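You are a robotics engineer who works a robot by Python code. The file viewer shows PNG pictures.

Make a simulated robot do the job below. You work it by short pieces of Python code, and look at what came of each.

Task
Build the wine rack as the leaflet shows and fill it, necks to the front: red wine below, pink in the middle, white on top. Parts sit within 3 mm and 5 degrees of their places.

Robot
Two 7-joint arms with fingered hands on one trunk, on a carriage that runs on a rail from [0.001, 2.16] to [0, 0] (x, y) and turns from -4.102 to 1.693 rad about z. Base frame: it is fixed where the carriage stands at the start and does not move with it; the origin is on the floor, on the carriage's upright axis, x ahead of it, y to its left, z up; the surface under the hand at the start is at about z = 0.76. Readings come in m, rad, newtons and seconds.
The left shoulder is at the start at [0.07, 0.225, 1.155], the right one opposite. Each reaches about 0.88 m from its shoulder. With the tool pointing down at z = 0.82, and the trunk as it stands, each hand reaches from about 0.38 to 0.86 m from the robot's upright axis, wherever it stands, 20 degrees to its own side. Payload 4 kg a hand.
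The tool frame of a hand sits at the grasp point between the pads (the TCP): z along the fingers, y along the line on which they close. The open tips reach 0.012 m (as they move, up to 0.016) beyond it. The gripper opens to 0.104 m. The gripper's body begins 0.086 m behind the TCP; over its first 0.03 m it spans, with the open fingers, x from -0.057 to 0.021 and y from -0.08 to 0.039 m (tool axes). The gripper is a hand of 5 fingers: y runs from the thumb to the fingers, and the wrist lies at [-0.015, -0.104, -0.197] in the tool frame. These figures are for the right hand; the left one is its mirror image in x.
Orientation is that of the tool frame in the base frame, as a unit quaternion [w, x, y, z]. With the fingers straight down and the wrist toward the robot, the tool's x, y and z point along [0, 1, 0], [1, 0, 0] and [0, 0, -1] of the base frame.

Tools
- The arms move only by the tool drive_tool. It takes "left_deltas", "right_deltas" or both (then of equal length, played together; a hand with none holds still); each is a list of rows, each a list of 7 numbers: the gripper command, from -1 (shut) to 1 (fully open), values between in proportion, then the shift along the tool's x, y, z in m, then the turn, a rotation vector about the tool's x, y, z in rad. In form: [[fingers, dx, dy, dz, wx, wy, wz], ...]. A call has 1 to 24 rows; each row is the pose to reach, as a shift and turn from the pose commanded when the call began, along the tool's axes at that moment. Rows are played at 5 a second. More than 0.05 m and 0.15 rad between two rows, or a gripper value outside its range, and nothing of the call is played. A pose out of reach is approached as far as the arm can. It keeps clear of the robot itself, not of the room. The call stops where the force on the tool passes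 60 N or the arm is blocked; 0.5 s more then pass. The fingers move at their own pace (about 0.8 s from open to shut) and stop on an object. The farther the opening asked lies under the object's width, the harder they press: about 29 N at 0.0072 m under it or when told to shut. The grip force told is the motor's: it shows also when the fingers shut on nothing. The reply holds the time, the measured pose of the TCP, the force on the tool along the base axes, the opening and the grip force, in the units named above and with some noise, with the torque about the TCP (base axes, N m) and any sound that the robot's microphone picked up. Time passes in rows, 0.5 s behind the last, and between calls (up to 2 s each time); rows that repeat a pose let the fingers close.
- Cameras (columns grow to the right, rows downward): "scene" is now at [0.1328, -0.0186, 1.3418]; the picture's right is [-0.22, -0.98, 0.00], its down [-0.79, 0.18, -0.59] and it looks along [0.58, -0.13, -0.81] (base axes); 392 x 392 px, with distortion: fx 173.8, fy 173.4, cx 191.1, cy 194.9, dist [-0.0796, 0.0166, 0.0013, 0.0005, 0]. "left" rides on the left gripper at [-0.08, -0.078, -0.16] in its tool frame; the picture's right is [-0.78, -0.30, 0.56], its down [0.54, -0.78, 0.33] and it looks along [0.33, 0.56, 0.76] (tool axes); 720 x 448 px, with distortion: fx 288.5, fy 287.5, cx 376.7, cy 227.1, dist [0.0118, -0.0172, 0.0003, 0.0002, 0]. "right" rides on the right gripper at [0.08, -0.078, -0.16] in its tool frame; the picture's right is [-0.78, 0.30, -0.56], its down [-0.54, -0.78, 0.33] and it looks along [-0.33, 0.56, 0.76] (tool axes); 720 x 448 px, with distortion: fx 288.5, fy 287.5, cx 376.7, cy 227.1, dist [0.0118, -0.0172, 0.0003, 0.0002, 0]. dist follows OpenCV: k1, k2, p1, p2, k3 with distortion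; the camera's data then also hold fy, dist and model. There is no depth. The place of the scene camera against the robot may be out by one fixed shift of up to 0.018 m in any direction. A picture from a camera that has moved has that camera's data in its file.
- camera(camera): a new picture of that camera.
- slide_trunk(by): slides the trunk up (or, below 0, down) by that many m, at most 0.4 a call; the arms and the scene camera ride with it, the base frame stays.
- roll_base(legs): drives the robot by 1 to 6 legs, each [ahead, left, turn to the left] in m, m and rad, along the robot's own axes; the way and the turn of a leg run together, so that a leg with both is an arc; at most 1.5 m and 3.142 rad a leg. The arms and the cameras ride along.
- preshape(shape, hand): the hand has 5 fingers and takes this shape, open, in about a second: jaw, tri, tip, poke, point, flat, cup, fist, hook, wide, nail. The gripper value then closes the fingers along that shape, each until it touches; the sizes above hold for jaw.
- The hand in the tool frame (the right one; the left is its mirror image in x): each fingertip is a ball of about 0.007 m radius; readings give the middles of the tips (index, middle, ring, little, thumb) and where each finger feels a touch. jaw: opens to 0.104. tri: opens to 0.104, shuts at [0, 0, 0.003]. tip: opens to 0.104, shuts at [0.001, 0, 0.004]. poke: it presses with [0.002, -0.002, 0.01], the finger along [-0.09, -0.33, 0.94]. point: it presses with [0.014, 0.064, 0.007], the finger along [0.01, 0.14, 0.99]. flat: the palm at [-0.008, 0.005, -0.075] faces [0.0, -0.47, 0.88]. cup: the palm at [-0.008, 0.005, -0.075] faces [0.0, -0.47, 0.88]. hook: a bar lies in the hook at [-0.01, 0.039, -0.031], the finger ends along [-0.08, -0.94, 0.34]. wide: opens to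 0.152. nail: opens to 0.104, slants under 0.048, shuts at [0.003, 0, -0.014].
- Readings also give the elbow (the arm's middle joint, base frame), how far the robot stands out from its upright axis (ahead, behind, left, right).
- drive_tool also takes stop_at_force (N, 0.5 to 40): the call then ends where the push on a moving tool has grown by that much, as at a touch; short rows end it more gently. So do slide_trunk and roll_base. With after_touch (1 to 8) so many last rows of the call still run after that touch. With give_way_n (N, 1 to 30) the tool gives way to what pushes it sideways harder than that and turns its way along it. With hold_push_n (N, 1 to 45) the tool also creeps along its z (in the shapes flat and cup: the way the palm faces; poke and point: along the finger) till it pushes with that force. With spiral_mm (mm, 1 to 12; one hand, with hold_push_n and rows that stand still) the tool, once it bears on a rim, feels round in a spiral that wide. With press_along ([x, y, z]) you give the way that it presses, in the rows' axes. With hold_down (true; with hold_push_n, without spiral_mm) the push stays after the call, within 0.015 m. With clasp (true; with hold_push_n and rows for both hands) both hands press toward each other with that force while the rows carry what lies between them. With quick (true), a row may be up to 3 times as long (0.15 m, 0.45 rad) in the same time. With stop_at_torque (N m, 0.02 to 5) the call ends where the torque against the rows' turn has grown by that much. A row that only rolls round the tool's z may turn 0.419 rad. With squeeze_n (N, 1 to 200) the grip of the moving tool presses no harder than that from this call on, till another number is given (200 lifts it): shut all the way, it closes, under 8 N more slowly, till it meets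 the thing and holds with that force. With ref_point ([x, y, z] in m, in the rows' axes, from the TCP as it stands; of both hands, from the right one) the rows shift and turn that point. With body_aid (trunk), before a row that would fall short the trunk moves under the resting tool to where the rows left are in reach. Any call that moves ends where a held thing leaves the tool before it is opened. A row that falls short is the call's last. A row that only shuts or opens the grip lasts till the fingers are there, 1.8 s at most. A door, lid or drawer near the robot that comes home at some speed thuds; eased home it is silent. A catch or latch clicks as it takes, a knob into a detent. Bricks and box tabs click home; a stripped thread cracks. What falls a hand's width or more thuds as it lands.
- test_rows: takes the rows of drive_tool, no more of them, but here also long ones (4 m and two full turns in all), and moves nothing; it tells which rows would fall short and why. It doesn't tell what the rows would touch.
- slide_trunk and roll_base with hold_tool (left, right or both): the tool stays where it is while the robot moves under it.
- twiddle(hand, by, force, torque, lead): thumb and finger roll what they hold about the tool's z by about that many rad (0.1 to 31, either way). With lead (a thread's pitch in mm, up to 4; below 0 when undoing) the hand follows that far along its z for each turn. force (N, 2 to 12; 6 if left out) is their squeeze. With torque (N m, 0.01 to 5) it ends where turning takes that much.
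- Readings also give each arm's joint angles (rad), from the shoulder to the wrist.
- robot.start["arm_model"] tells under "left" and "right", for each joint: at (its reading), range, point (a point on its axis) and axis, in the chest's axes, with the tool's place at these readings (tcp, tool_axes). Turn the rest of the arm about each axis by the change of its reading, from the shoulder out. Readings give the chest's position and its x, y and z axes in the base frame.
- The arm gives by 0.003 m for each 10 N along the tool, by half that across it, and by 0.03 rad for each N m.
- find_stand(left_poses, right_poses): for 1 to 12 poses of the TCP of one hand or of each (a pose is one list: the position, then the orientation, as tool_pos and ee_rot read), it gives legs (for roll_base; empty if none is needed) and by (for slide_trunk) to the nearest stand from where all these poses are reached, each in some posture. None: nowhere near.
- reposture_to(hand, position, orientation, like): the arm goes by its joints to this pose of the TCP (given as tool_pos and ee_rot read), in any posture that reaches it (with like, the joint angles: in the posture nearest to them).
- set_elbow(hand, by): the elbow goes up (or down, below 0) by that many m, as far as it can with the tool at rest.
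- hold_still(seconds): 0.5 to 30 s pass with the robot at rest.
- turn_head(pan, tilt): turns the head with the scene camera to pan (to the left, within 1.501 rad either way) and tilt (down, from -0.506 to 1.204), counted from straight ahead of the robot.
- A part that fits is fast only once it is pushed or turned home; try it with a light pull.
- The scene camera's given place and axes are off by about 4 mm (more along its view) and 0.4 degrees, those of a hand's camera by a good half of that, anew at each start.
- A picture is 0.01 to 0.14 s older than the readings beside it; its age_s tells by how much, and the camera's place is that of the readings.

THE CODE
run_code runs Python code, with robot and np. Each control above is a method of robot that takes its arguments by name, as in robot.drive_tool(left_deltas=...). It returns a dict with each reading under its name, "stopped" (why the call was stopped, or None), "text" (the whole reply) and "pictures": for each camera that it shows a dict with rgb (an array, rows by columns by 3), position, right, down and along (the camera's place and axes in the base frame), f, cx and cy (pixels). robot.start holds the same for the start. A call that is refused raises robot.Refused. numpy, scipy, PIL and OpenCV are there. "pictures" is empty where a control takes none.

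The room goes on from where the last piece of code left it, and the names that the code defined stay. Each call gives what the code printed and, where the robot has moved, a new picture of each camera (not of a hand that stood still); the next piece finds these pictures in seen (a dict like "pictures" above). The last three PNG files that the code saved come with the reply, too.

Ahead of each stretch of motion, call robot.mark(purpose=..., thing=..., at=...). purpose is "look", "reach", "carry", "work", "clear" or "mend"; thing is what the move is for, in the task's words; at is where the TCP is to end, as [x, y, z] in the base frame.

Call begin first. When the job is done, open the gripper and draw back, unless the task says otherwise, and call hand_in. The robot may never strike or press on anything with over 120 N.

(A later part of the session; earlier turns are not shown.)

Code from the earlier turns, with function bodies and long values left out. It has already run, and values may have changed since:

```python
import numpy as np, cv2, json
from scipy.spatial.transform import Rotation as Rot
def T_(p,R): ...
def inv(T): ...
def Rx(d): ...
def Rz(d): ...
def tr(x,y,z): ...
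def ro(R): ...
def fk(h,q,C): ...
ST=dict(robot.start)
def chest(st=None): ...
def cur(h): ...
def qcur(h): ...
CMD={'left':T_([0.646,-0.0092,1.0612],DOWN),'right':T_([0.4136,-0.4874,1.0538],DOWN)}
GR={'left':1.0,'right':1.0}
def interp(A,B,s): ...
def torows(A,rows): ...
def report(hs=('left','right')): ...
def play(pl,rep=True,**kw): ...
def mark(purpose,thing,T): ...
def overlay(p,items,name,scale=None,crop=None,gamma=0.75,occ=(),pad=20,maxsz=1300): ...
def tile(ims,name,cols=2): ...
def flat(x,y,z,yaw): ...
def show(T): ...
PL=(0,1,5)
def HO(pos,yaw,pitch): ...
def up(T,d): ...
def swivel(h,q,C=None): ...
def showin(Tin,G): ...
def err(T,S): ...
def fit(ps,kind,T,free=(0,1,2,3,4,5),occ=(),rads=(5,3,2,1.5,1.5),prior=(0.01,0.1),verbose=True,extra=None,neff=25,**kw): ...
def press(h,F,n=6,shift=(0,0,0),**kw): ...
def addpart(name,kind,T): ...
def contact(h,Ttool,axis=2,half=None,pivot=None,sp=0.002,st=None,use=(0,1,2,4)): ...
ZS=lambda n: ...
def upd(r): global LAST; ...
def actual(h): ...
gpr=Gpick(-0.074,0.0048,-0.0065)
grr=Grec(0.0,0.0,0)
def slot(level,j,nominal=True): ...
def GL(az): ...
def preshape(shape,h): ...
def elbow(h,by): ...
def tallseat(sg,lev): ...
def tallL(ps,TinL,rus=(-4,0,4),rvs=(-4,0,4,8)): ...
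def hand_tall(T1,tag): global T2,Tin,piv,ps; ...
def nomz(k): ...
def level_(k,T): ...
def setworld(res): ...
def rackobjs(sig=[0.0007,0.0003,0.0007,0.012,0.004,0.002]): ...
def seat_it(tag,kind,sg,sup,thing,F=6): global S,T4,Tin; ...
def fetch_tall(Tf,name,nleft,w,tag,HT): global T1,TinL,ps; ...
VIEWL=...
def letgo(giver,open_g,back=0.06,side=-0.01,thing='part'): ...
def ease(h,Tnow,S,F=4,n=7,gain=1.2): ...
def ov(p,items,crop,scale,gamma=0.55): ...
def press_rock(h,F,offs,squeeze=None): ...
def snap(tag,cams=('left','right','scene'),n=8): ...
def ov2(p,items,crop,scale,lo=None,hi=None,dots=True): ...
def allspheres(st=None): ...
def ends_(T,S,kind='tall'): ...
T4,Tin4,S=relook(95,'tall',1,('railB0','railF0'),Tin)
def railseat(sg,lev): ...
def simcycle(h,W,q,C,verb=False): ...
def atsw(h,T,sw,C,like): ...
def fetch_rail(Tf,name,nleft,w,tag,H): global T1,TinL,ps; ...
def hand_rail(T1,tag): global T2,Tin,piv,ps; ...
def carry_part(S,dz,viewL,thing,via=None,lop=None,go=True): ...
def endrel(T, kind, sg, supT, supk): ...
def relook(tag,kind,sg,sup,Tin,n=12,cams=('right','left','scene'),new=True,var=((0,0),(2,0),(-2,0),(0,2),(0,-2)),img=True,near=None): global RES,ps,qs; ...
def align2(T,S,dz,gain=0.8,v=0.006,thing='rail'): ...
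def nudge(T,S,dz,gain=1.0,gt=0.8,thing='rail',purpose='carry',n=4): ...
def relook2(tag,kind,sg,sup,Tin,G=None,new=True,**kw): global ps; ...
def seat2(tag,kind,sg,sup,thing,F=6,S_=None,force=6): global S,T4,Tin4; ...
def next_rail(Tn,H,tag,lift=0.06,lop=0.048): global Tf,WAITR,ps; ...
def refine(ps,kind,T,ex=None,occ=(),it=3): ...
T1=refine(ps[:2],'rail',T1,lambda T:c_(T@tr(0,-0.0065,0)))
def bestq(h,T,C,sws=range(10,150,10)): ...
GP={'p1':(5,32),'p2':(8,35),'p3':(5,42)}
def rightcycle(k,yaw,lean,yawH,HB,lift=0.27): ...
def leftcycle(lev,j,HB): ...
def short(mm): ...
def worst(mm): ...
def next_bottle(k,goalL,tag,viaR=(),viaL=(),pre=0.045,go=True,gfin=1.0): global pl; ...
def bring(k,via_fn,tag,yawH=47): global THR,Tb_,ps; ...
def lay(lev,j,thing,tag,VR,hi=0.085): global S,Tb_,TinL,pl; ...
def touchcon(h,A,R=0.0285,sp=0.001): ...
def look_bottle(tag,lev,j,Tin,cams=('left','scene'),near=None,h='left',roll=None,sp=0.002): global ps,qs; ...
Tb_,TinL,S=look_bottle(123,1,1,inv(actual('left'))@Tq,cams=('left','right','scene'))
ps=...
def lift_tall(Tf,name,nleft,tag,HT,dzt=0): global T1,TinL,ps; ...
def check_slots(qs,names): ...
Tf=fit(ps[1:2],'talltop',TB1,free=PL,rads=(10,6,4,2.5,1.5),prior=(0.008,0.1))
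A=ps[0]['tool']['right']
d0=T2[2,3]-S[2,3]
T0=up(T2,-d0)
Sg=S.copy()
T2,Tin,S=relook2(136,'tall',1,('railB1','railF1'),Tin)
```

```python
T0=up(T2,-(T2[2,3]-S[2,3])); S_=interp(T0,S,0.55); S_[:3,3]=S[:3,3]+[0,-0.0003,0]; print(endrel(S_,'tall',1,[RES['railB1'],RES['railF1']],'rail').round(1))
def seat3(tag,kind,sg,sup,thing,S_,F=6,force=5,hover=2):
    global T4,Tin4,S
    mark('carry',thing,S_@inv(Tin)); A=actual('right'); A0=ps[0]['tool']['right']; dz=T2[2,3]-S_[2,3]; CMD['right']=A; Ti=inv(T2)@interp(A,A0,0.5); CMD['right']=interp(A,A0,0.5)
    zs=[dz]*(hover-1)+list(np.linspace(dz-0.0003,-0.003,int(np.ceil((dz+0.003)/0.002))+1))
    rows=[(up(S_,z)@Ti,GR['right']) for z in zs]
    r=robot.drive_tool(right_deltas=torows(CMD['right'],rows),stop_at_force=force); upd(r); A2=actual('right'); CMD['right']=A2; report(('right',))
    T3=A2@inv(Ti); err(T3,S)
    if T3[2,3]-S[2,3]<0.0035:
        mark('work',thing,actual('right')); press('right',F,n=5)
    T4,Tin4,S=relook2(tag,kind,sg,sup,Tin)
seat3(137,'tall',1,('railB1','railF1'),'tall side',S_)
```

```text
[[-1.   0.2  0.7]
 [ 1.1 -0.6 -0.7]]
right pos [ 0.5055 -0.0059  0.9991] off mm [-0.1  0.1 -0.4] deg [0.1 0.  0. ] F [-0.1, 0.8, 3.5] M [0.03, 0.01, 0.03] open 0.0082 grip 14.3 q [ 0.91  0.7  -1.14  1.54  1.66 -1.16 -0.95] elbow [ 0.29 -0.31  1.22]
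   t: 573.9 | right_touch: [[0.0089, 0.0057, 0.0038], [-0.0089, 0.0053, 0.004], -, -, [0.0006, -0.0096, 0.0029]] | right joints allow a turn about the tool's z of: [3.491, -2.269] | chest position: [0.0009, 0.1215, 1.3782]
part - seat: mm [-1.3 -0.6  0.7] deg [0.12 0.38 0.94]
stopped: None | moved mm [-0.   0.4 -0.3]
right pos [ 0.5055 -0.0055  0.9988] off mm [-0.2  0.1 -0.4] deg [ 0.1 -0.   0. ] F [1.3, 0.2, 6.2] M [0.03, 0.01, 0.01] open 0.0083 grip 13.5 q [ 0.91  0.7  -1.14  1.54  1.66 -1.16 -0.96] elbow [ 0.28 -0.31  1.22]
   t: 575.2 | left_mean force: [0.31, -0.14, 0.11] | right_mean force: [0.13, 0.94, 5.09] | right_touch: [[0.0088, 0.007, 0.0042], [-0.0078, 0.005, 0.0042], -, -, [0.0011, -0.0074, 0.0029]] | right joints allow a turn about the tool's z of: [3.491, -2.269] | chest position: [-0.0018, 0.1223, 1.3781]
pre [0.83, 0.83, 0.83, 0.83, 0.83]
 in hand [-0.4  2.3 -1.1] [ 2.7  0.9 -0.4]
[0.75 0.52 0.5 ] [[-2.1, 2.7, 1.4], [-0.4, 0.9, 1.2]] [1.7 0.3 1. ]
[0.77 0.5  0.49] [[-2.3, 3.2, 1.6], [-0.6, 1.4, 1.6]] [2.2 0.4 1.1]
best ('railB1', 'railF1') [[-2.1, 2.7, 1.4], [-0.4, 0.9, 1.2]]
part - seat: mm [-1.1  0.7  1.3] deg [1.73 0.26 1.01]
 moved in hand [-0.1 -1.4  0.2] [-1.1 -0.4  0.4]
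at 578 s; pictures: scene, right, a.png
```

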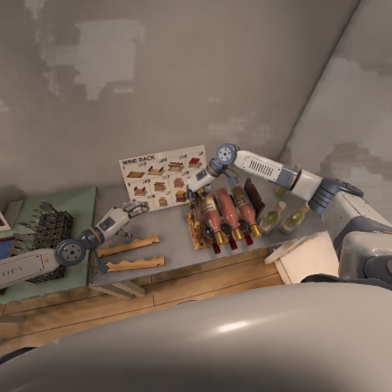

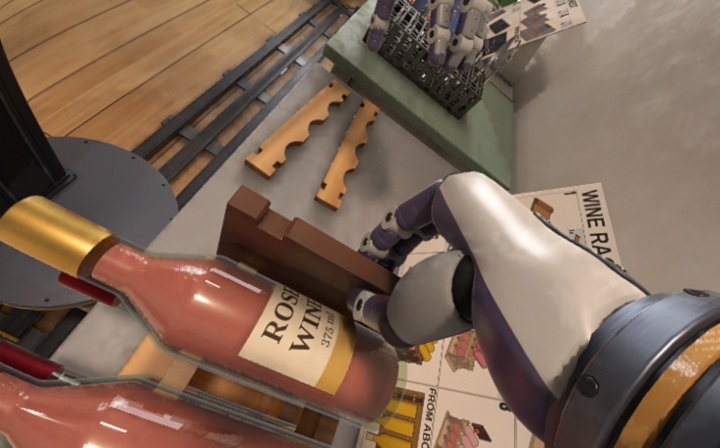

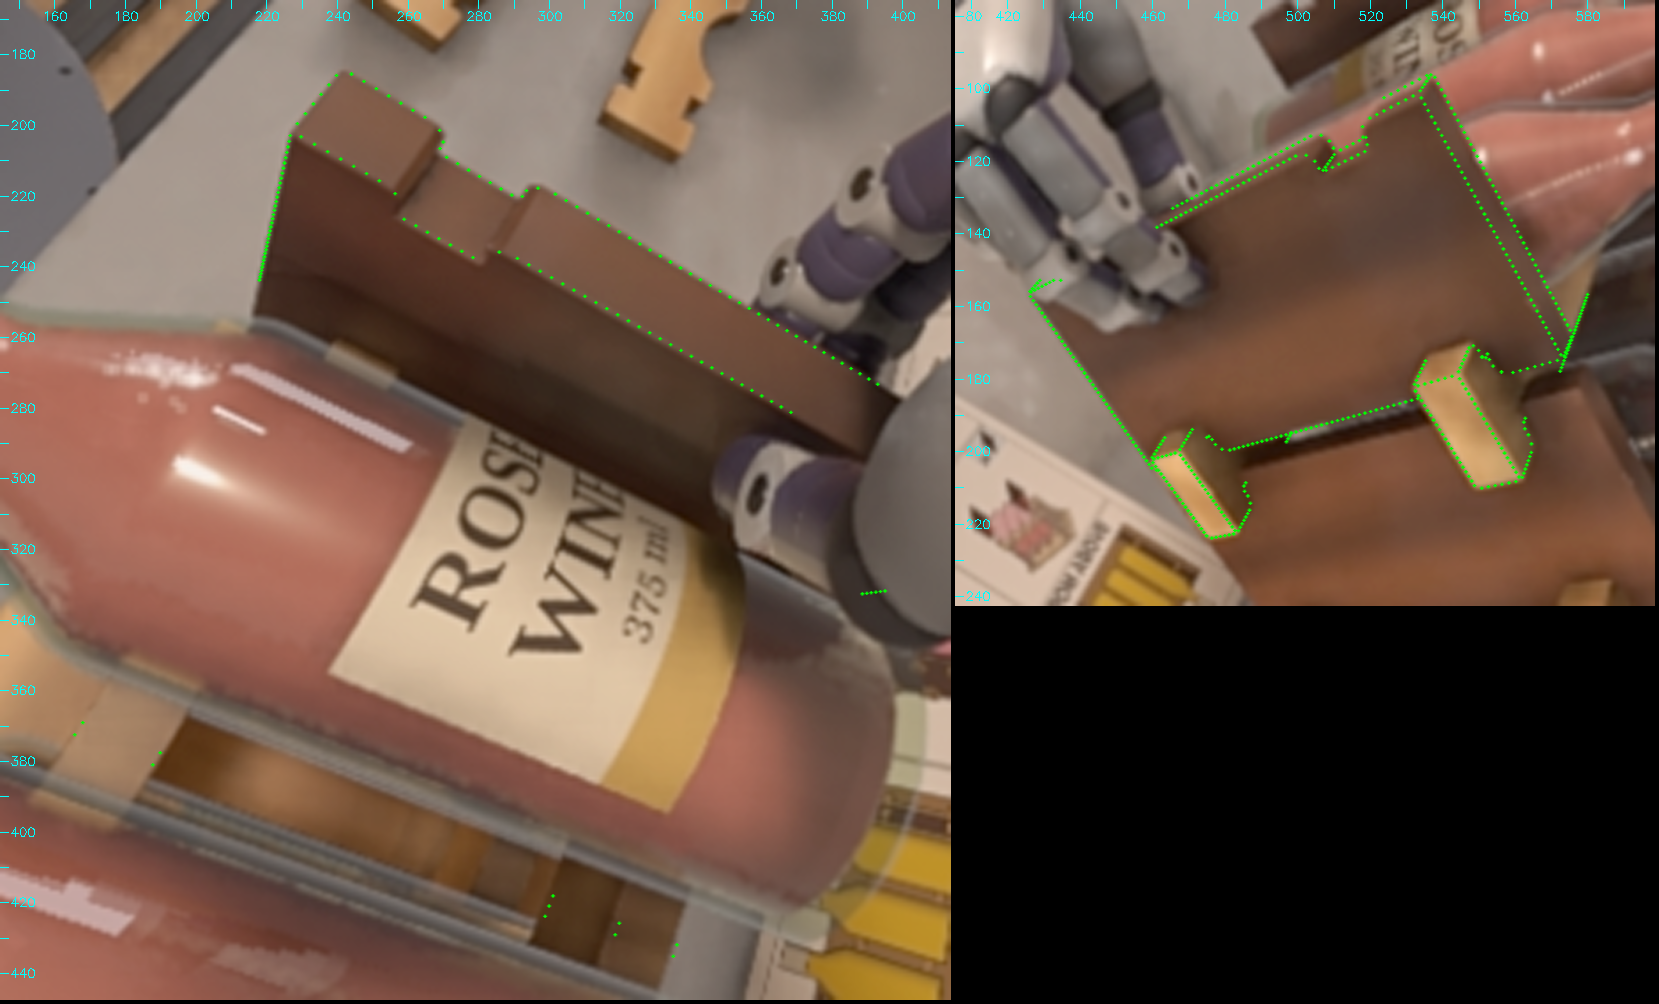

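```python
Sx=tallseat(1,1); addpart('tallL1','tall',level_('tallL1',interp(T4,Sx,0.7)))
RA1=flat(0.3815,0.321,ZS(1),-4.5); RB1=flat(0.475,0.333,ZS(1),4.3); print(chest()[:3,3],ST['robot x, y, heading'])
C0=chest(); V3=up(VIEWL,0.18)
HB2=T_([0.54,-0.13,1.115],np.eye(3)); GP.update({'w1':(10,30),'w2':(10,30),'w3':(10,33)})
def lslot(j): return up(slot(1,j,False),0.1)
for dz in(0.0,0.03,0.06):
    C=up(C0,dz); H2=HO((0.53,0.07,1.10),-3,66); print('dz',dz)
    WR=[]
    for sg in(1,-1): WR+=[H2@grr@tr(0,0,-0.075),H2@grr,up(railseat(sg,2),0.04)@grr,railseat(sg,2)@grr,up(railseat(sg,2),0.06)@grr]
    for k in('w1','w2','w3'): WR+=rightcycle(k,*GP[k],47,HB2,lift=0.3)
    q=atsw('right',WR[0],68,C,np.array([1.24,0.36,-1.15,1.54,1.04,-1.74,1.07])); print(' R',short(simcycle('right',WR,q,C)[0]))
    WL=[]
    for Tn in(RA1,RB1): WL+=[up(Tn@gpr,0.035),Tn@gpr,up(Tn@gpr,0.2),H2@gpr,H2@gpr@tr(0.012,0,-0.05),V3]
    Ti=inv(GL(0))
    for j in(-1,0,1): Tp=lslot(j)@ro(Rz(45))@inv(Ti); TL=HB2@GL(-90); WL+=[TL@tr(0,0,-0.075),TL,up(Tp,0.085),Tp,Tp@tr(0,0,-0.06)]
    for sw in(80,95):
        q=atsw('left',WL[0],sw,C,np.array([0.3,1.1,-1.2,2,0,-0.86,1.3])); print(' L',sw,short(simcycle('left',WL,q,C)[0]))
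```

```text
[-0.0018  0.1223  1.3781] [-0.0011, 0.1194, -0.013]
dz 0.0
 R 0.25(q6)sw69 0.33(q6)sw82 0.50(q4)sw83 0.48(q4)sw81 0.26(q6)sw69 0.26(q6)sw69 0.17(q4)sw88 0.17(q4)sw89 0.15(q4)sw87 0.15(q4)sw111 0.27(q4)sw114 0.13(q4)sw88 0.16(q4)sw65 0.42(q4)sw61 0.28(q4)sw122 0.48(q4)sw126 0.32(q2)sw118 0.24(q2)sw124 0.24(q2)sw112 0.03(q1)sw160! 0.03(q1)sw154! 0.03(q1)sw162! 0.03(q2)sw140! 0.03(q2)sw132!
 L 80 0.68(q4)sw78 0.20(q4)sw87 0.16(q4)sw22 0.45(q4)sw19 0.21(q4)sw91 0.28(q4)sw87 0.86(q4)sw86 0.41(q4)sw88 0.29(q4)sw48 0.45(q4)sw45 0.21(q4)sw95 0.28(q4)sw60 0.51(q2)sw55 0.39(q2)sw80 0.36(q2)sw61 0.36(q2)sw74 0.51(q2)sw63 0.52(q2)sw57 0.52(q2)sw82 0.57(q2)sw65 0.57(q2)sw75 0.70(q4)sw65 0.53(q2)sw60 0.53(q2)sw81 0.73(q4)sw66 0.70(q4)sw75
 L 95 0.68(q4)sw94 0.20(q4)sw97 0.16(q4)sw43 0.45(q4)sw41 0.21(q4)sw94 0.28(q4)sw100 0.86(q4)sw100 0.41(q4)sw96 0.29(q4)sw65 0.44(q6)sw62 0.21(q4)sw100 0.28(q4)sw74 0.47(q7)sw69 0.38(q2)sw85 0.35(q2)sw56 0.35(q2)sw80 0.39(q7)sw77 0.38(q7)sw73 0.38(q7)sw87 0.57(q2)sw59 0.57(q2)sw80 0.30(q7)sw81 0.29(q7)sw77 0.29(q7)sw84 0.73(q4)sw57 0.70(q4)sw69
dz 0.03
 R 0.29(q6)sw69 0.38(q6)sw83 0.54(q4)sw84 0.51(q4)sw82 0.30(q6)sw69 0.30(q6)sw69 0.22(q4)sw89 0.22(q4)sw90 0.19(q4)sw88 0.19(q4)sw113 0.33(q4)sw116 0.12(q4)sw92 0.14(q4)sw68 0.39(q4)sw65 0.29(q4)sw124 0.53(q4)sw129 0.34(q4)sw120 0.25(q4)sw122 0.29(q2)sw111 0.03(q1)sw162! 0.03(q1)sw160! 0.03(q1)sw161! 0.03(q2)sw142! 0.03(q2)sw137!
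 L 80 0.79(q4)sw78 0.28(q4)sw87 0.23(q4)sw21 0.53(q4)sw18 0.28(q4)sw90 0.34(q4)sw88 0.97(q4)sw87 0.47(q4)sw89 0.36(q4)sw49 0.53(q4)sw46 0.28(q4)sw95 0.34(q4)sw64 0.52(q2)sw58 0.38(q2)sw75 0.32(q2)sw49 0.32(q2)sw68 0.50(q2)sw66 0.53(q2)sw61 0.53(q2)sw78 0.54(q2)sw54 0.54(q2)sw69 0.54(q7)sw69 0.53(q7)sw64 0.53(q7)sw76 0.73(q2)sw55 0.73(q2)sw66
 L 95 0.79(q4)sw94 0.28(q4)sw98 0.23(q4)sw42 0.53(q4)sw40 0.28(q4)sw94 0.34(q4)sw102 0.97(q4)sw101 0.47(q4)sw99 0.36(q4)sw66 0.44(q6)sw63 0.28(q4)sw101 0.34(q4)sw76 0.35(q7)sw72 0.35(q7)sw81 0.29(q2)sw38 0.29(q2)sw76 0.23(q7)sw81 0.23(q7)sw77 0.23(q7)sw85 0.51(q2)sw44 0.51(q2)sw62 0.16(q7)sw83 0.16(q7)sw80 0.16(q7)sw71 0.69(q2)sw48 0.69(q2)sw58
dz 0.06
 R 0.34(q6)sw69 0.43(q6)sw84 0.59(q4)sw84 0.55(q4)sw83 0.35(q6)sw69 0.35(q6)sw70 0.27(q4)sw90 0.27(q4)sw91 0.24(q4)sw89 0.24(q4)sw114 0.39(q4)sw117 0.12(q4)sw95 0.12(q4)sw71 0.36(q4)sw70 0.29(q4)sw127 0.59(q4)sw132 0.34(q4)sw121 0.23(q4)sw53 0.36(q4)sw52 0.41(q6)sw62 0.78(q4)sw61 0.78(q4)sw55 0.33(q4)sw53 0.33(q4)sw51
 L 80 0.91(q4)sw78 0.36(q4)sw88 0.32(q4)sw22 0.62(q4)sw19 0.36(q4)sw89 0.41(q4)sw91 1.09(q4)sw90 0.55(q4)sw92 0.45(q4)sw51 0.62(q4)sw48 0.36(q4)sw95 0.41(q4)sw67 0.53(q7)sw61 0.37(q2)sw67 0.25(q2)sw34 0.25(q2)sw55 0.42(q7)sw71 0.42(q7)sw65 0.42(q7)sw70 0.47(q2)sw39 0.47(q2)sw54 0.32(q7)sw74 0.32(q7)sw69 0.32(q7)sw63 0.65(q2)sw43 0.65(q2)sw53
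 L 95 0.91(q4)sw93 0.36(q4)sw98 0.32(q4)sw42 0.62(q4)sw40 0.36(q4)sw93 0.41(q4)sw104 0.93(q3)sw104 0.55(q4)sw101 0.45(q4)sw67 0.42(q6)sw64 0.36(q4)sw104 0.21(q7)sw78 0.21(q7)sw74 0.21(q7)sw72 0.07(q7)sw91 0.07(q7)sw79 0.14(q7)sw81 0.14(q7)sw77 0.14(q7)sw80 0.14(q7)sw92 0.14(q7)sw86 0.05(q7)sw84 0.05(q7)sw80 0.05(q7)sw89 0.10(q7)sw97 0.10(q7)sw96
at 578 s; pictures: none, as the robot has not moved
```

```python
H2=HO((0.53,0.07,1.10),-3,66)
mark('reach','rail',up(RA1@gpr,0.035)); preshape('tri','left')
if next_rail(RA1,H2,138):
    print('swivel',swivel('left',qcur('left')))
```

```text
left tri None 0.0958
rows 19 self (0.141, 'finger0.0', 'finger0.2', 0)
  left margin 0.45 err 0.0001 0.000 q [ 0.9   1.   -2.08  1.83 -0.27 -0.8   1.97] sw 123 elbow [0.22 0.62 1.25]
  right margin 0.30 err 0.0002 0.000 q [ 1.37  0.38 -1.25  1.53  1.16 -1.71  1.11] sw 73 elbow [ 0.38 -0.21  1.32]
  near: [('r', 'tallL1', 0.009, 'thumb.0', 0), ('r', 's1L', 0.01, 'thumb.0', 0), ('l', 'RA', 0.022, 'finger0.0', 10), ('l', 'table', 0.035, 'finger0.0', 10)]
  test: every row is in reach
left pos [0.3839 0.3975 0.8073] off mm [3.1 2.2 1. ] deg [ 0.2 -0.3 -0.2] F [0.6, 0.4, -0.5] M [0.01, -0.01, -0.01] open 0.0477 grip 0.1 q [ 0.89  1.01 -2.07  1.83 -0.27 -0.8   1.96] elbow [0.22 0.62 1.25]
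right pos [0.5623 0.0676 1.1654] off mm [ 1.8 -0.8 -3.1] deg [-0.  -0.2 -0.2] F [0.3, -0.6, 0.3] M [0.02, 0.0, -0.07] open 0.0397 grip 0.0 q [ 1.36  0.38 -1.24  1.54  1.15 -1.71  1.11] elbow [ 0.39 -0.21  1.32]
   t: 585.0 | left joints allow a turn about the tool's z of: [5.411, -2.443] | right joints allow a turn about the tool's z of: [1.571, -2.269] | chest position: [-0.0009, 0.1223, 1.3774]
 fit railtop n [151] med 0.35 moved [-2.2 -0.7 -1.2] sd [0.13 0.06 0.04]
[0.381  0.3233 0.7665] yaw -5.66 0.7316748424295569
swivel 122.81772352460544
at 585 s; pictures: scene, right, left, b.png
```

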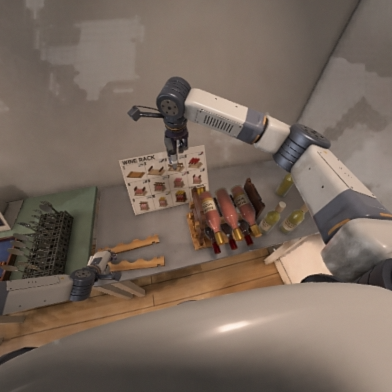

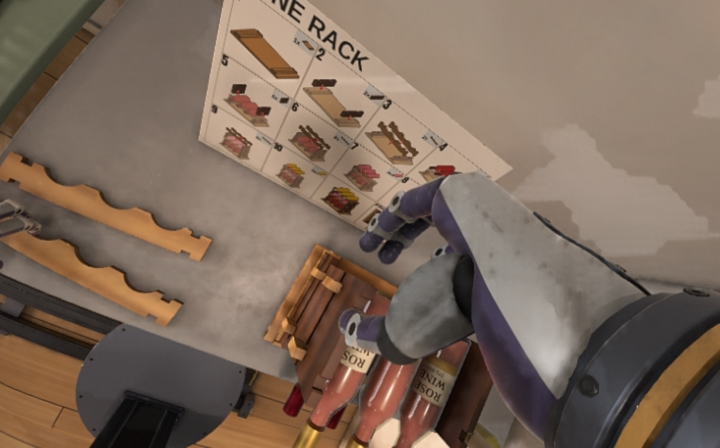

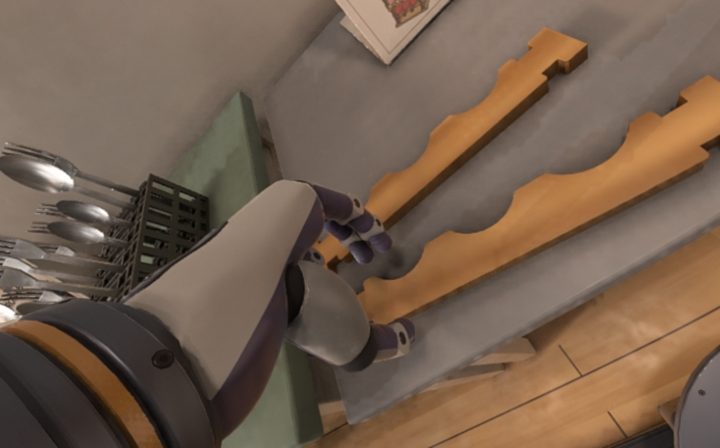

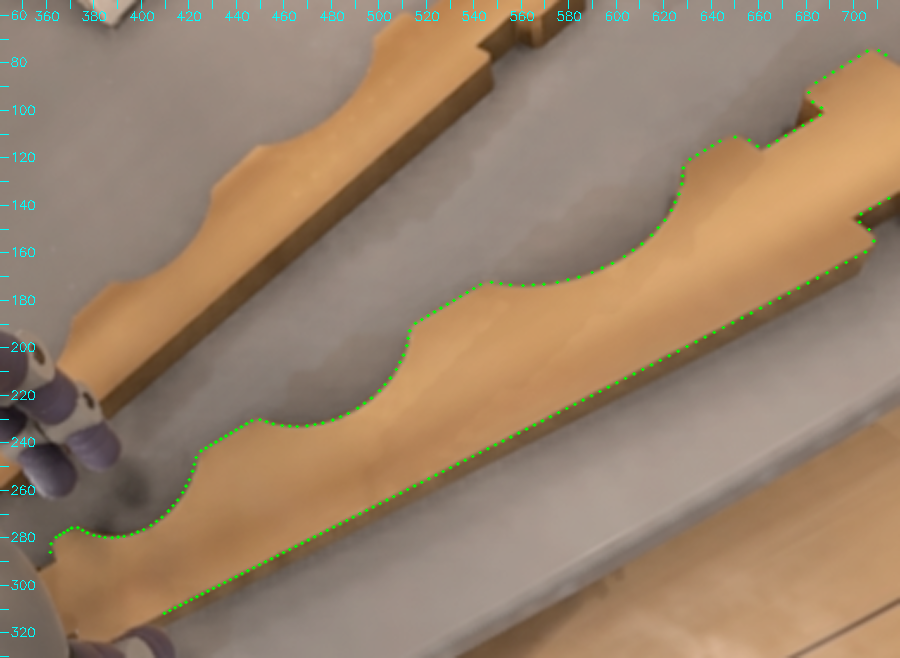

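```python
q0=atsw('left',cur('left'),85,chest(),np.array([0.3,1.1,-1.2,2,0,-0.86,1.3])); by=fk('left',q0,chest())[1][3][2]-fk('left',qcur('left'),chest())[1][3][2]; print(by)
elbow('left',float(by))
ps=snap(139,('left',)); Tf=fit(ps[:1],'railtop',Tf,free=PL,rads=(4,2.5,1.5),prior=(0.008,0.1)); print(show(Tf))
if fetch_rail(Tf,'RA',0,0.0060,140,H2):
    A=ps[0]['tool']['left']; c_=contact('left',A,axis=1,half=0.0138)
    T1=refine(ps[:2],'rail',T1,lambda T:c_(T@tr(0,-0.0065,0))); showin(inv(A)@T1,inv(TinL))
    tile([overlay(p,[('rail',T1)],None,maxsz=750) for p in ps[:2]],'a.png')
```

```text
-0.07967319866379752
left elbow None [0.0838, 0.6146, 1.1703] sw 87 [-0.    0.96 -0.9   1.83 -0.09 -0.7   1.21]
 fit railtop n [152] med 0.36 moved [-0.   0.3  0. ] sd [0.14 0.06 0.05]
[0.3813 0.3233 0.7665] yaw -5.65
off [ 0.1  1.4 -0.6] None
left pos [0.3834 0.3986 0.7724] off mm [-0.1  1.1 -0.7] deg [ 0.1 -0.2 -0. ] F [0.5, -0.5, 0.2] M [0.01, 0.0, -0.05] open 0.0233 grip 20.1 q [ 0.    0.9  -0.91  1.7  -0.11 -0.61  1.19] elbow [0.09 0.6  1.15]
   t: 591.3 | left_mean force: [0.02, -0.04, 0.16] | left_touch: [[-0.0101, 0.0118, 0.0042], [0.0111, 0.0132, 0.0029], -, -, [-0.0003, -0.0162, 0.0016]] | right_mean force: [0.06, 0.04, 0.1] | left joints allow a turn about the tool's z of: [5.411, -3.491] | chest position: [-0.0009, 0.1221, 1.3775]
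[[-0.0086, 0.0155, 0.0039], [0.0084, 0.0182, 0.0031], [0.0247, -0.0074, -0.0633], [0.0358, -0.0075, -0.0692], [-0.0003, -0.0202, 0.0035]]
in hand: part moved (u,v,w) mm [ 0.2 -1.3 -2. ] deg [ 0.3  0.1 -0. ]
rows 18 self (0.045, 'held', 'finger1.0', 17)
  left margin 0.17 err 0.0000 0.000 q [ 0.19  0.35 -1.01  1.91 -1.4  -1.    1.56] sw 29 elbow [0.14 0.45 1.06]
  near: [('l', 'tallL1', 0.023, 'held', 13), ('l', 'RB', 0.023, 'held', 0), ('l', 'desk', 0.03, 'held', 0)]
  test: every row is in reach
left pos [0.5206 0.1428 1.0973] off mm [-5.1 -1.7 -0.7] deg [ 0.1 -0.2  0.2] F [0.7, -0.8, -0.7] M [0.06, 0.02, -0.01] open 0.0226 grip 19.3 q [ 0.18  0.35 -1.02  1.92 -1.42 -1.01  1.57] elbow [0.14 0.45 1.06]
   t: 595.3 | left_touch: [[-0.0115, 0.0118, 0.004], [0.0111, 0.0152, 0.0028], -, -, [0.0, -0.0156, 0.0019]] | left joints allow a turn about the tool's z of: [4.189, -1.222] | chest position: [0.0007, 0.1207, 1.3792]
scores [np.float64(0.52), np.float64(0.52), np.float64(0.52), np.float64(0.52), np.float64(0.52), np.float64(0.52)]
 fit rail n [177, 178] med 0.30 moved [-0.   0.   0.1  0.1 -0.   0. ] sd [0.13 0.06 0.07 0.21 0.04 0.05]
in hand: part moved (u,v,w) mm [-0.9 -3.4 -3.6] deg [-1.   4.2 -1.4]
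refined score 0.52
in hand: part moved (u,v,w) mm [-0.9 -3.4 -3.6] deg [-1.   4.2 -1.4]
at 595 s; pictures: scene, left, a.png
```

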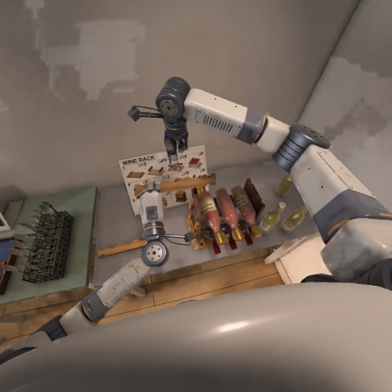

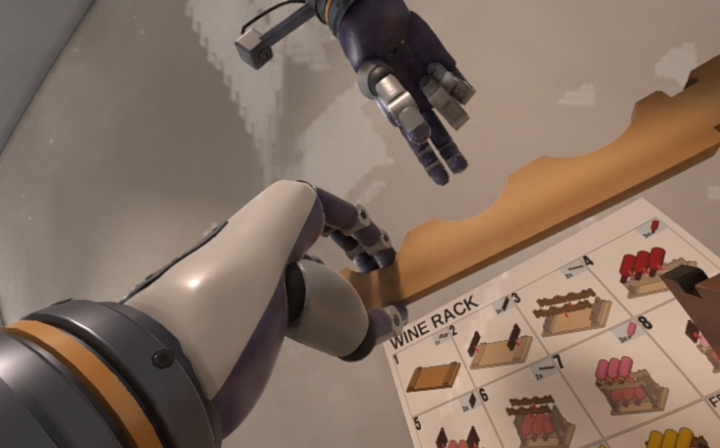

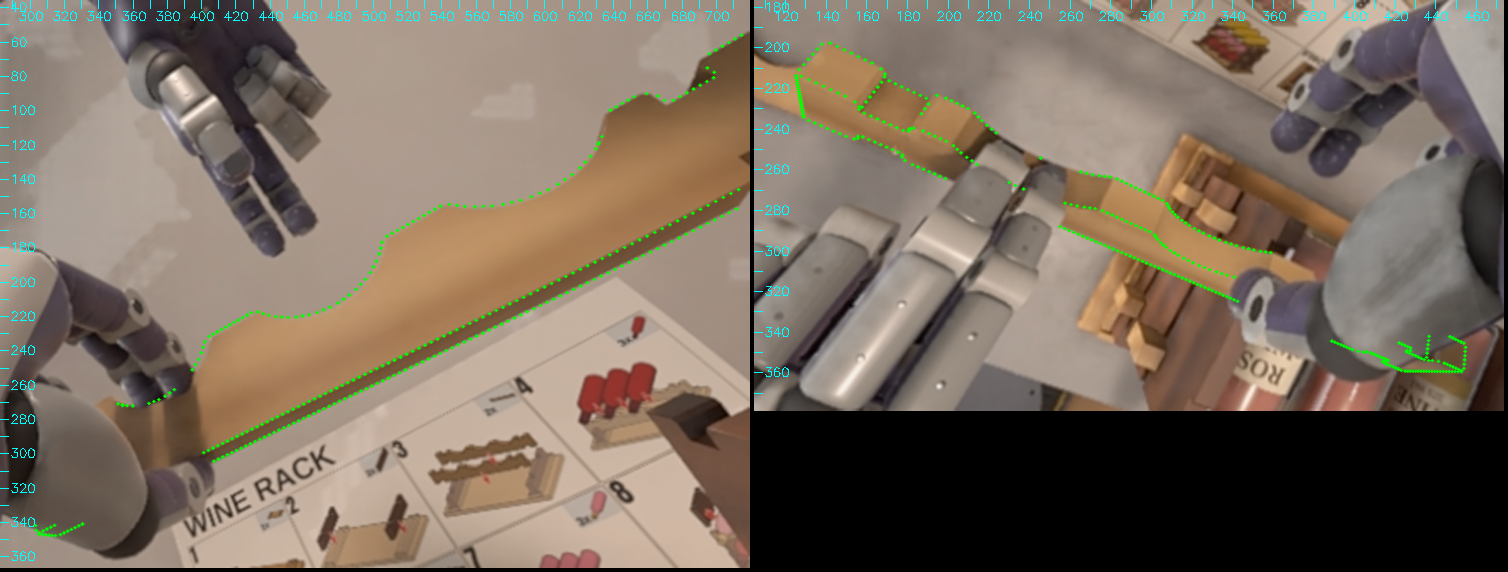

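```python
print(hand_rail(T1,141))
```

```text
rows 6 self (0.011, 'held', 'thumb.0', 5)
  right margin 0.31 err 0.0001 0.000 q [ 1.21  0.45 -1.28  1.66  1.09 -1.58  1.12] sw 72 elbow [ 0.36 -0.24  1.27]
  near: []
  test: every row is in reach
taker off [-0.2  0.3  0.4]
right pos [0.5291 0.0682 1.0943] off mm [ 1.5 -0.  -0.2] deg [-0.2 -0.1 -0.1] F [1.3, -0.2, -0.6] M [0.03, 0.02, -0.05] open 0.009 grip 14.0 q [ 1.21  0.44 -1.27  1.66  1.08 -1.6   1.12] elbow [ 0.36 -0.24  1.27]
   t: 598.7 | left_mean force: [-0.47, 0.31, -0.84] | left_touch: [[-0.0105, 0.012, 0.0034], [0.0098, 0.0146, 0.0028], -, -, [-0.0011, -0.0154, 0.0024]] | right_mean force: [0.37, -0.09, 0.19] | right_touch: [[0.0088, 0.0048, 0.0042], [-0.0083, 0.0047, 0.0039], -, -, [0.0001, -0.0087, 0.0035]] | right joints allow a turn about the tool's z of: [1.92, -2.443] | chest position: [0.0006, 0.1209, 1.3792]
left pos [0.4789 0.1586 1.1177] off mm [3.5 1.2 0.9] deg [ 0.1 -0.1  0. ] F [-0.6, -0.2, 0.4] M [-0.01, 0.02, 0.04] open 0.0503 grip 0.1 q [ 0.1   0.43 -1.04  2.08 -1.42 -1.06  1.49] elbow [0.12 0.47 1.07]
   t: 601.2 | right_touch: [[0.0075, 0.0047, 0.0039], [-0.0093, 0.005, 0.0043], -, -, [-0.0011, -0.0095, 0.0031]] | left joints allow a turn about the tool's z of: [4.712, -1.222] | chest position: [0.0005, 0.1208, 1.3787]
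scores [np.float64(0.6), np.float64(0.6), np.float64(0.6), np.float64(0.6), np.float64(0.6), np.float64(0.6)]
 fit rail n [185, 217] med 0.35 moved [-0.  0.  0.  0. -0.  0.] sd [0.1  0.06 0.08 0.21 0.05 0.05]
in hand: part moved (u,v,w) mm [1.3 0.7 2.5] deg [-2.   0.4  1.5]
[-0.0048 -0.0037 -0.0001]
True
at 601 s; pictures: scene, right, left, a.png
```

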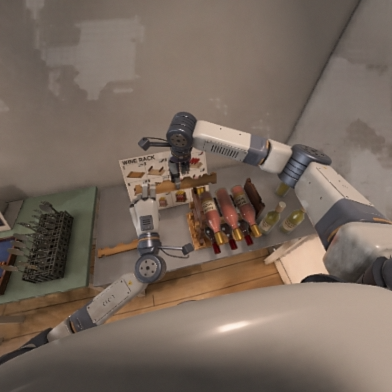

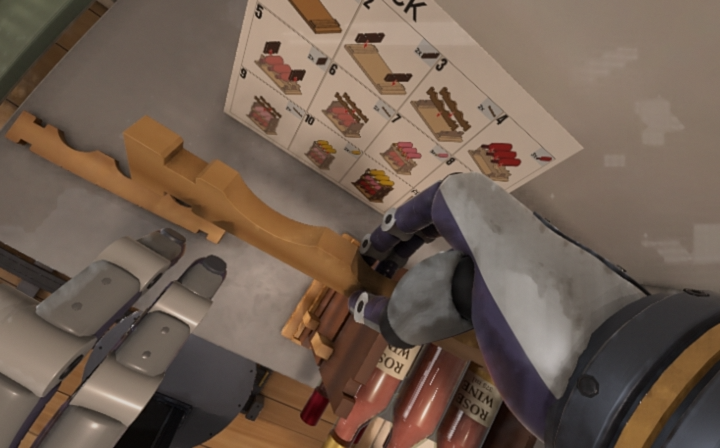

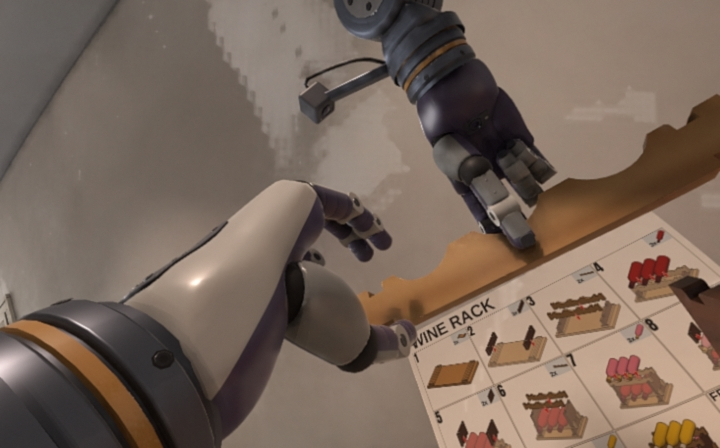

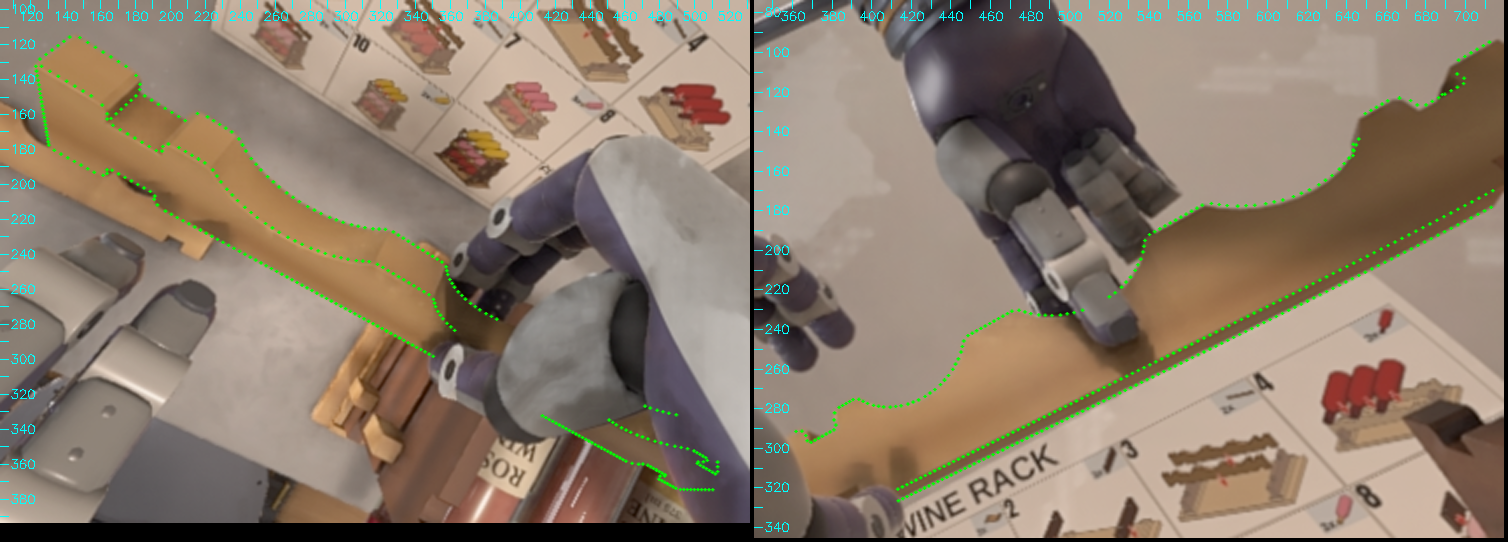

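```python
S=railseat(1,2); V3=up(VIEWL,0.17)
if carry_part(S,0.026,V3,'rail'):
    T2,Tin,S=relook2(142,'rail',1,('tallL1','tallR1'),Tin)
    for k in('tallL1','tallR1'): print(k,RES[k][:3,3],np.degrees(Rot.from_matrix(RES[k][:3,:3]@Rx(90).T).as_rotvec()).round(2))
```

```text
rows 11 self (0.033, 'finger1.0', 'held', 0)
  right margin 0.43 err 0.0002 0.000 q [ 0.96  1.04 -1.29  2.01  0.6  -1.1   1.13] sw 84 elbow [ 0.22 -0.39  1.28]
  left margin 0.22 err 0.0001 0.000 q [ 0.77  1.21 -1.36  2.22 -0.15 -0.16  1.21] sw 92 elbow [0.17 0.66 1.28]
  near: [('r', 'tallL1', 0.008, 'held', 8), ('r', 'tallR1', 0.008, 'held', 8)]
  test: every row is in reach
right pos [ 0.5383 -0.1246  1.0458] off mm [-0.5  1.4  1.1] deg [ 0.2 -0.2  0.1] F [0.0, -0.4, -0.2] M [0.02, 0.01, 0.0] open 0.0077 grip 13.7 q [ 0.97  1.04 -1.29  2.01  0.6  -1.09  1.13] elbow [ 0.22 -0.39  1.28]
left pos [0.4494 0.2314 1.0911] off mm [-0.6  1.4  1.1] deg [ 0.4 -0.2  0.2] F [-0.2, 0.0, -0.4] M [0.0, 0.03, -0.01] open 0.0503 grip 0.0 q [ 0.78  1.21 -1.36  2.22 -0.13 -0.16  1.19] elbow [0.17 0.65 1.28]
   t: 603.7 | right_touch: [[0.0091, 0.0052, 0.0044], [-0.0091, 0.0047, 0.004], -, -, [0.0006, -0.0092, 0.0032]] | left joints allow a turn about the tool's z of: [4.712, -2.094] | right joints allow a turn about the tool's z of: [2.094, -3.665] | chest position: [0.0005, 0.1207, 1.3789]
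pre [0.67, 0.67, 0.67, 0.67, 0.62]
 in hand [ 0.1  0.9 -0.8] [ 0.5 -0.  -0.1]
[0.67 0.76 0.71] [[1.8, 0.5, 27.4], [2.4, 1.2, 25.6]] [ 0.6 -0.7  0.1]
[0.66 0.76 0.71] [[1.8, 0.5, 27.4], [2.5, 1.2, 25.5]] [ 0.6 -0.7  0.2]
best ('tallL1', 'tallR1') [[1.8, 0.5, 27.4], [2.4, 1.2, 25.6]]
part - seat: mm [ 2.   0.7 26.5] deg [ 0.57 -0.65  0.14]
 moved in hand [-0.  -0.7 -0.3] [-0.   0.1 -0.3]
tallL1 [ 0.4866 -0.0055  0.9699] [-0.15 -0.11 -0.46]
tallR1 [ 0.4854 -0.2463  0.9694] [-0.68  0.05 -0.75]
at 604 s; pictures: scene, right, left, a.png
```

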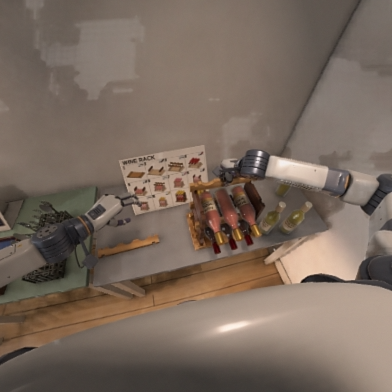

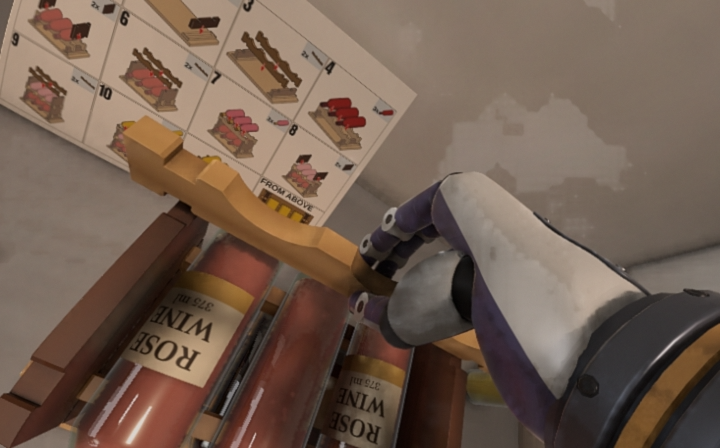

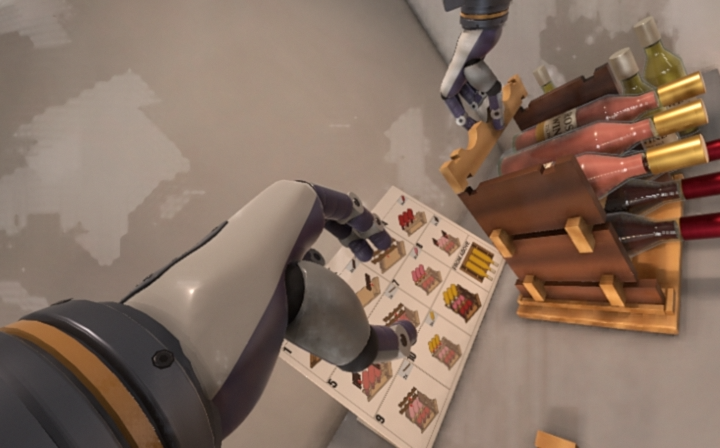

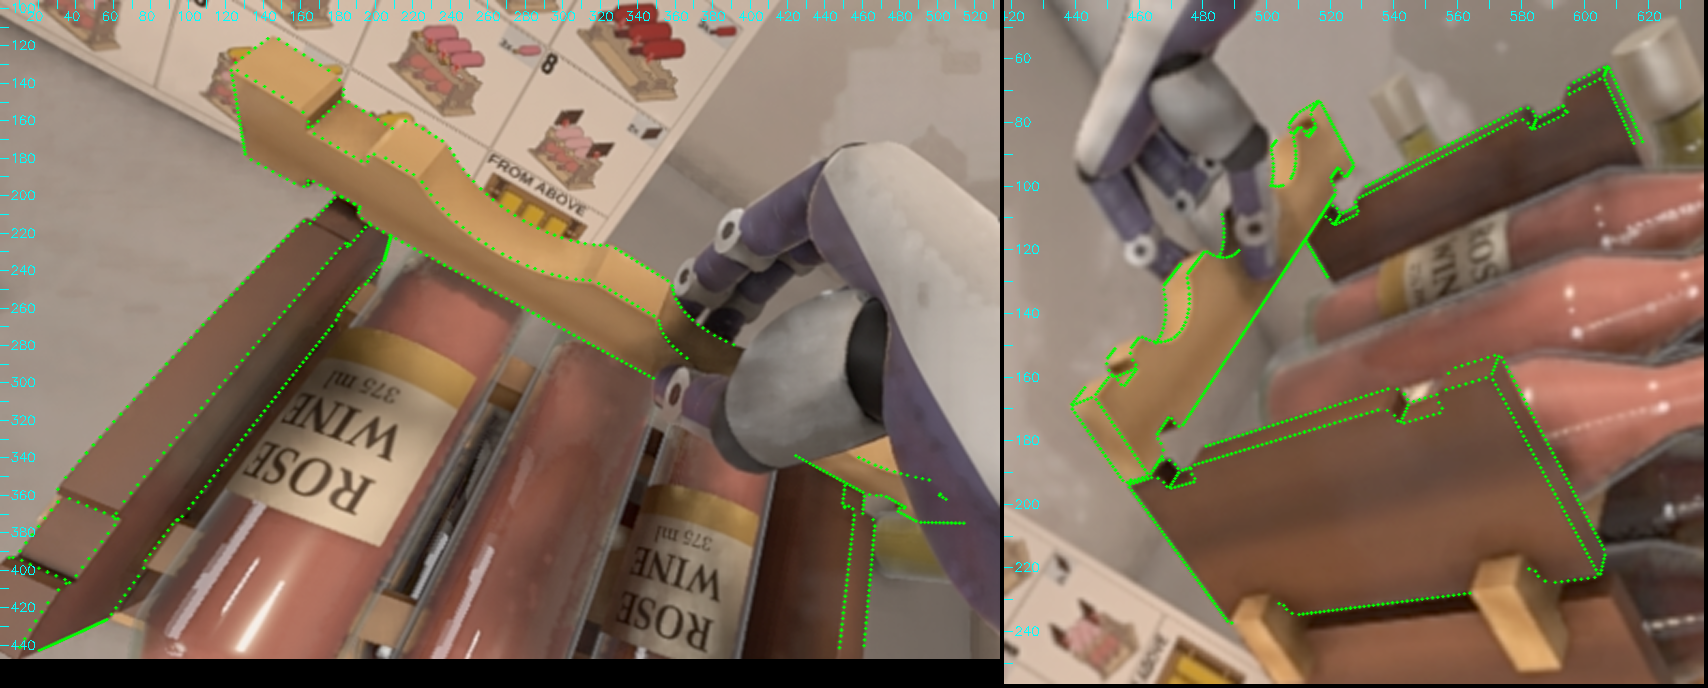

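```python
nudge(T2,S,0.0195,gt=0.8,n=4)
T2,Tin,S=relook2(143,'rail',1,('tallL1','tallR1'),Tin)
```

```text
right pos [ 0.5381 -0.126   1.0379] off mm [ 0.3 -1.5 -0.5] deg [0.2 0.  0.3] F [0.1, 0.1, -1.3] M [0.02, 0.0, 0.01] open 0.0087 grip 14.0 q [ 0.96  1.03 -1.3   2.    0.6  -1.09  1.13] elbow [ 0.22 -0.39  1.27]
   t: 605.1 | right_touch: [[0.0092, 0.004, 0.004], [-0.0087, 0.0049, 0.0027], -, -, [0.0007, -0.0094, 0.004]] | right joints allow a turn about the tool's z of: [2.094, -3.665] | chest position: [0.0006, 0.1209, 1.3789]
pre [0.65, 0.65, 0.64, 0.22, 0.16]
 in hand [-0.5 -0.1  1.4] [ 0.9  2.5 -1.2]
[0.63 0.73 0.71] [[-5.1, -0.7, 21.2], [6.3, -0.2, 14.8]] [ 1.6 -1.1  2.7]
[0.63 0.73 0.71] [[-5.1, -0.7, 21.2], [6.3, -0.2, 14.8]] [ 1.6 -1.1  2.7]
best ('tallL1', 'tallR1') [[-5.1, -0.7, 21.2], [6.3, -0.2, 14.8]]
part - seat: mm [ 0.3 -0.8 18. ] deg [ 1.62 -1.1   2.71]
 moved in hand [0.1 0.  0. ] [ 0.2  0.1 -0.2]
at 605 s; pictures: scene, right, a.png
```

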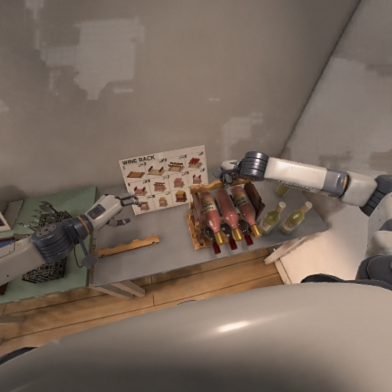

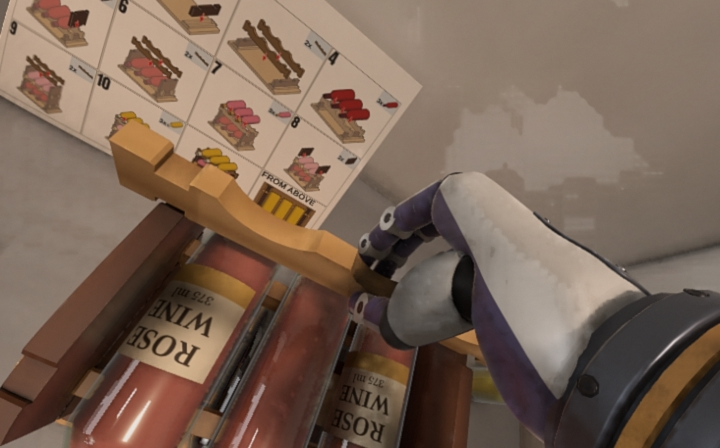

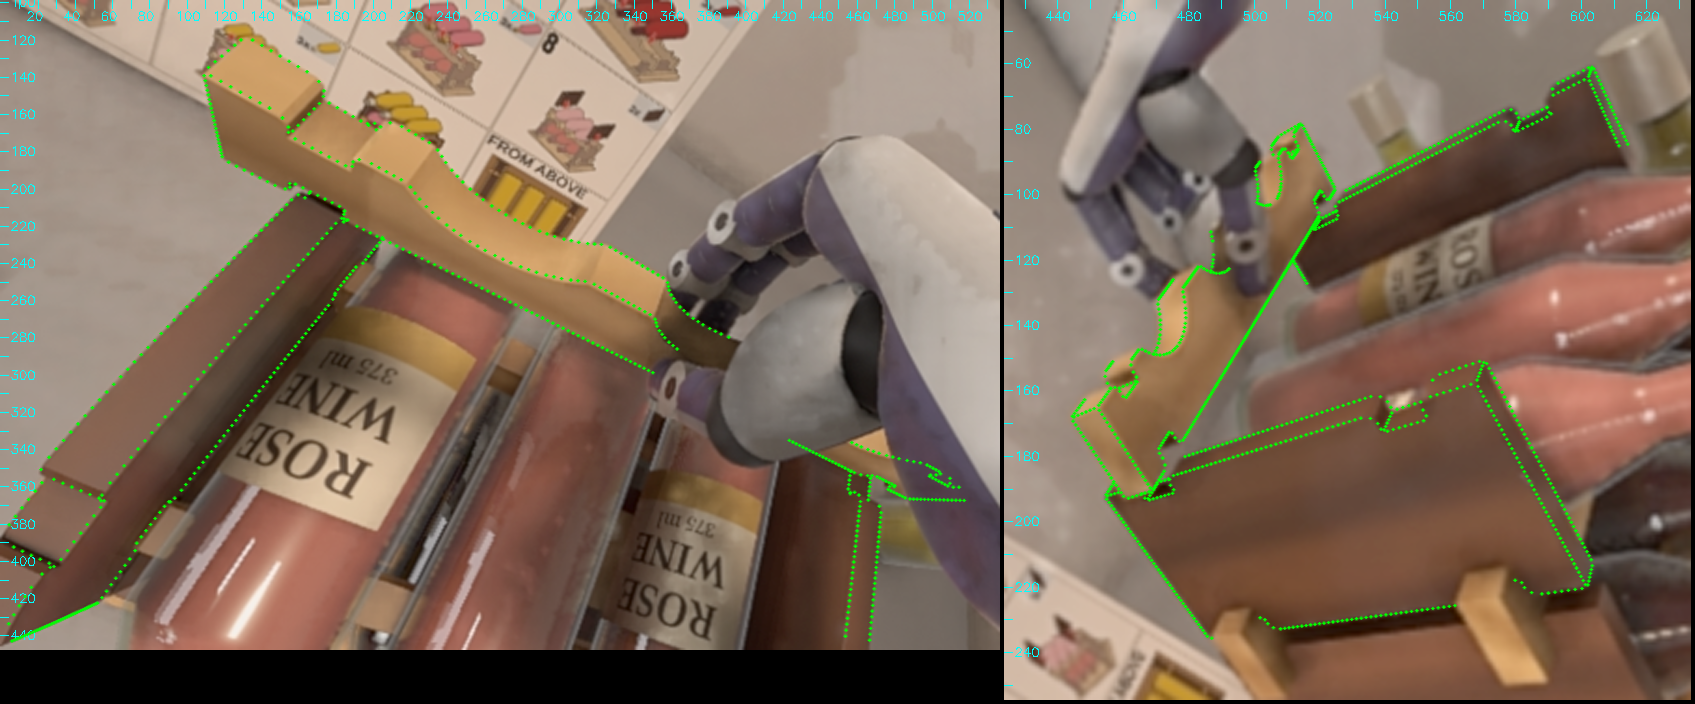

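```python
A=ps[0]['tool']['right']; CMD['right']=A; d0=T2[2,3]-S[2,3]; T0=up(T2,-d0); Sg=interp(T0,S,0.7); Sg[:3,3]=T0[:3,3]*0.3+S[:3,3]*0.7; mark('carry','rail',up(Sg,0.018)@inv(T2)@A)
play({'right':[(up(interp(T0,Sg,s),z)@inv(T2)@A,-1) for s,z in((0.25,d0),(0.6,d0),(0.9,d0),(1,d0))]})
T2,Tin,S=relook2(144,'rail',1,('tallL1','tallR1'),Tin)
```

```text
right pos [ 0.5384 -0.1238  1.0384] off mm [0.5 1.2 1.8] deg [-0.1  0.   0.2] F [-0.6, 0.3, 0.5] M [0.0, -0.01, -0.04] open 0.0087 grip 13.2 q [ 0.96  1.01 -1.29  2.    0.59 -1.15  1.15] elbow [ 0.23 -0.38  1.27]
   t: 605.9 | right_touch: [[0.0087, 0.004, 0.0037], [-0.0096, 0.005, 0.0037], -, -, [0.0002, -0.0111, 0.0026]] | right joints allow a turn about the tool's z of: [2.094, -3.665] | chest position: [0.0006, 0.1209, 1.3789]
pre [0.64, 0.64, 0.64, 0.64, 0.64]
 in hand [0.5 0.1 0.2] [-0.2 -0.  -0.2]
[0.63 0.75 0.7 ] [[-2.5, -0.8, 20.3], [1.9, 0.1, 17.3]] [ 0.8 -0.2  1. ]
[0.63 0.75 0.7 ] [[-2.5, -0.8, 20.3], [1.9, 0.1, 17.3]] [ 0.8 -0.2  1. ]
best ('tallL1', 'tallR1') [[-2.5, -0.8, 20.3], [1.9, 0.1, 17.3]]
part - seat: mm [-0.4 -0.5 18.8] deg [ 0.81 -0.22  1.03]
 moved in hand [0.2 0.1 0.1] [ 0.2  0.1 -0.3]
at 606 s; pictures: scene, a.png
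```

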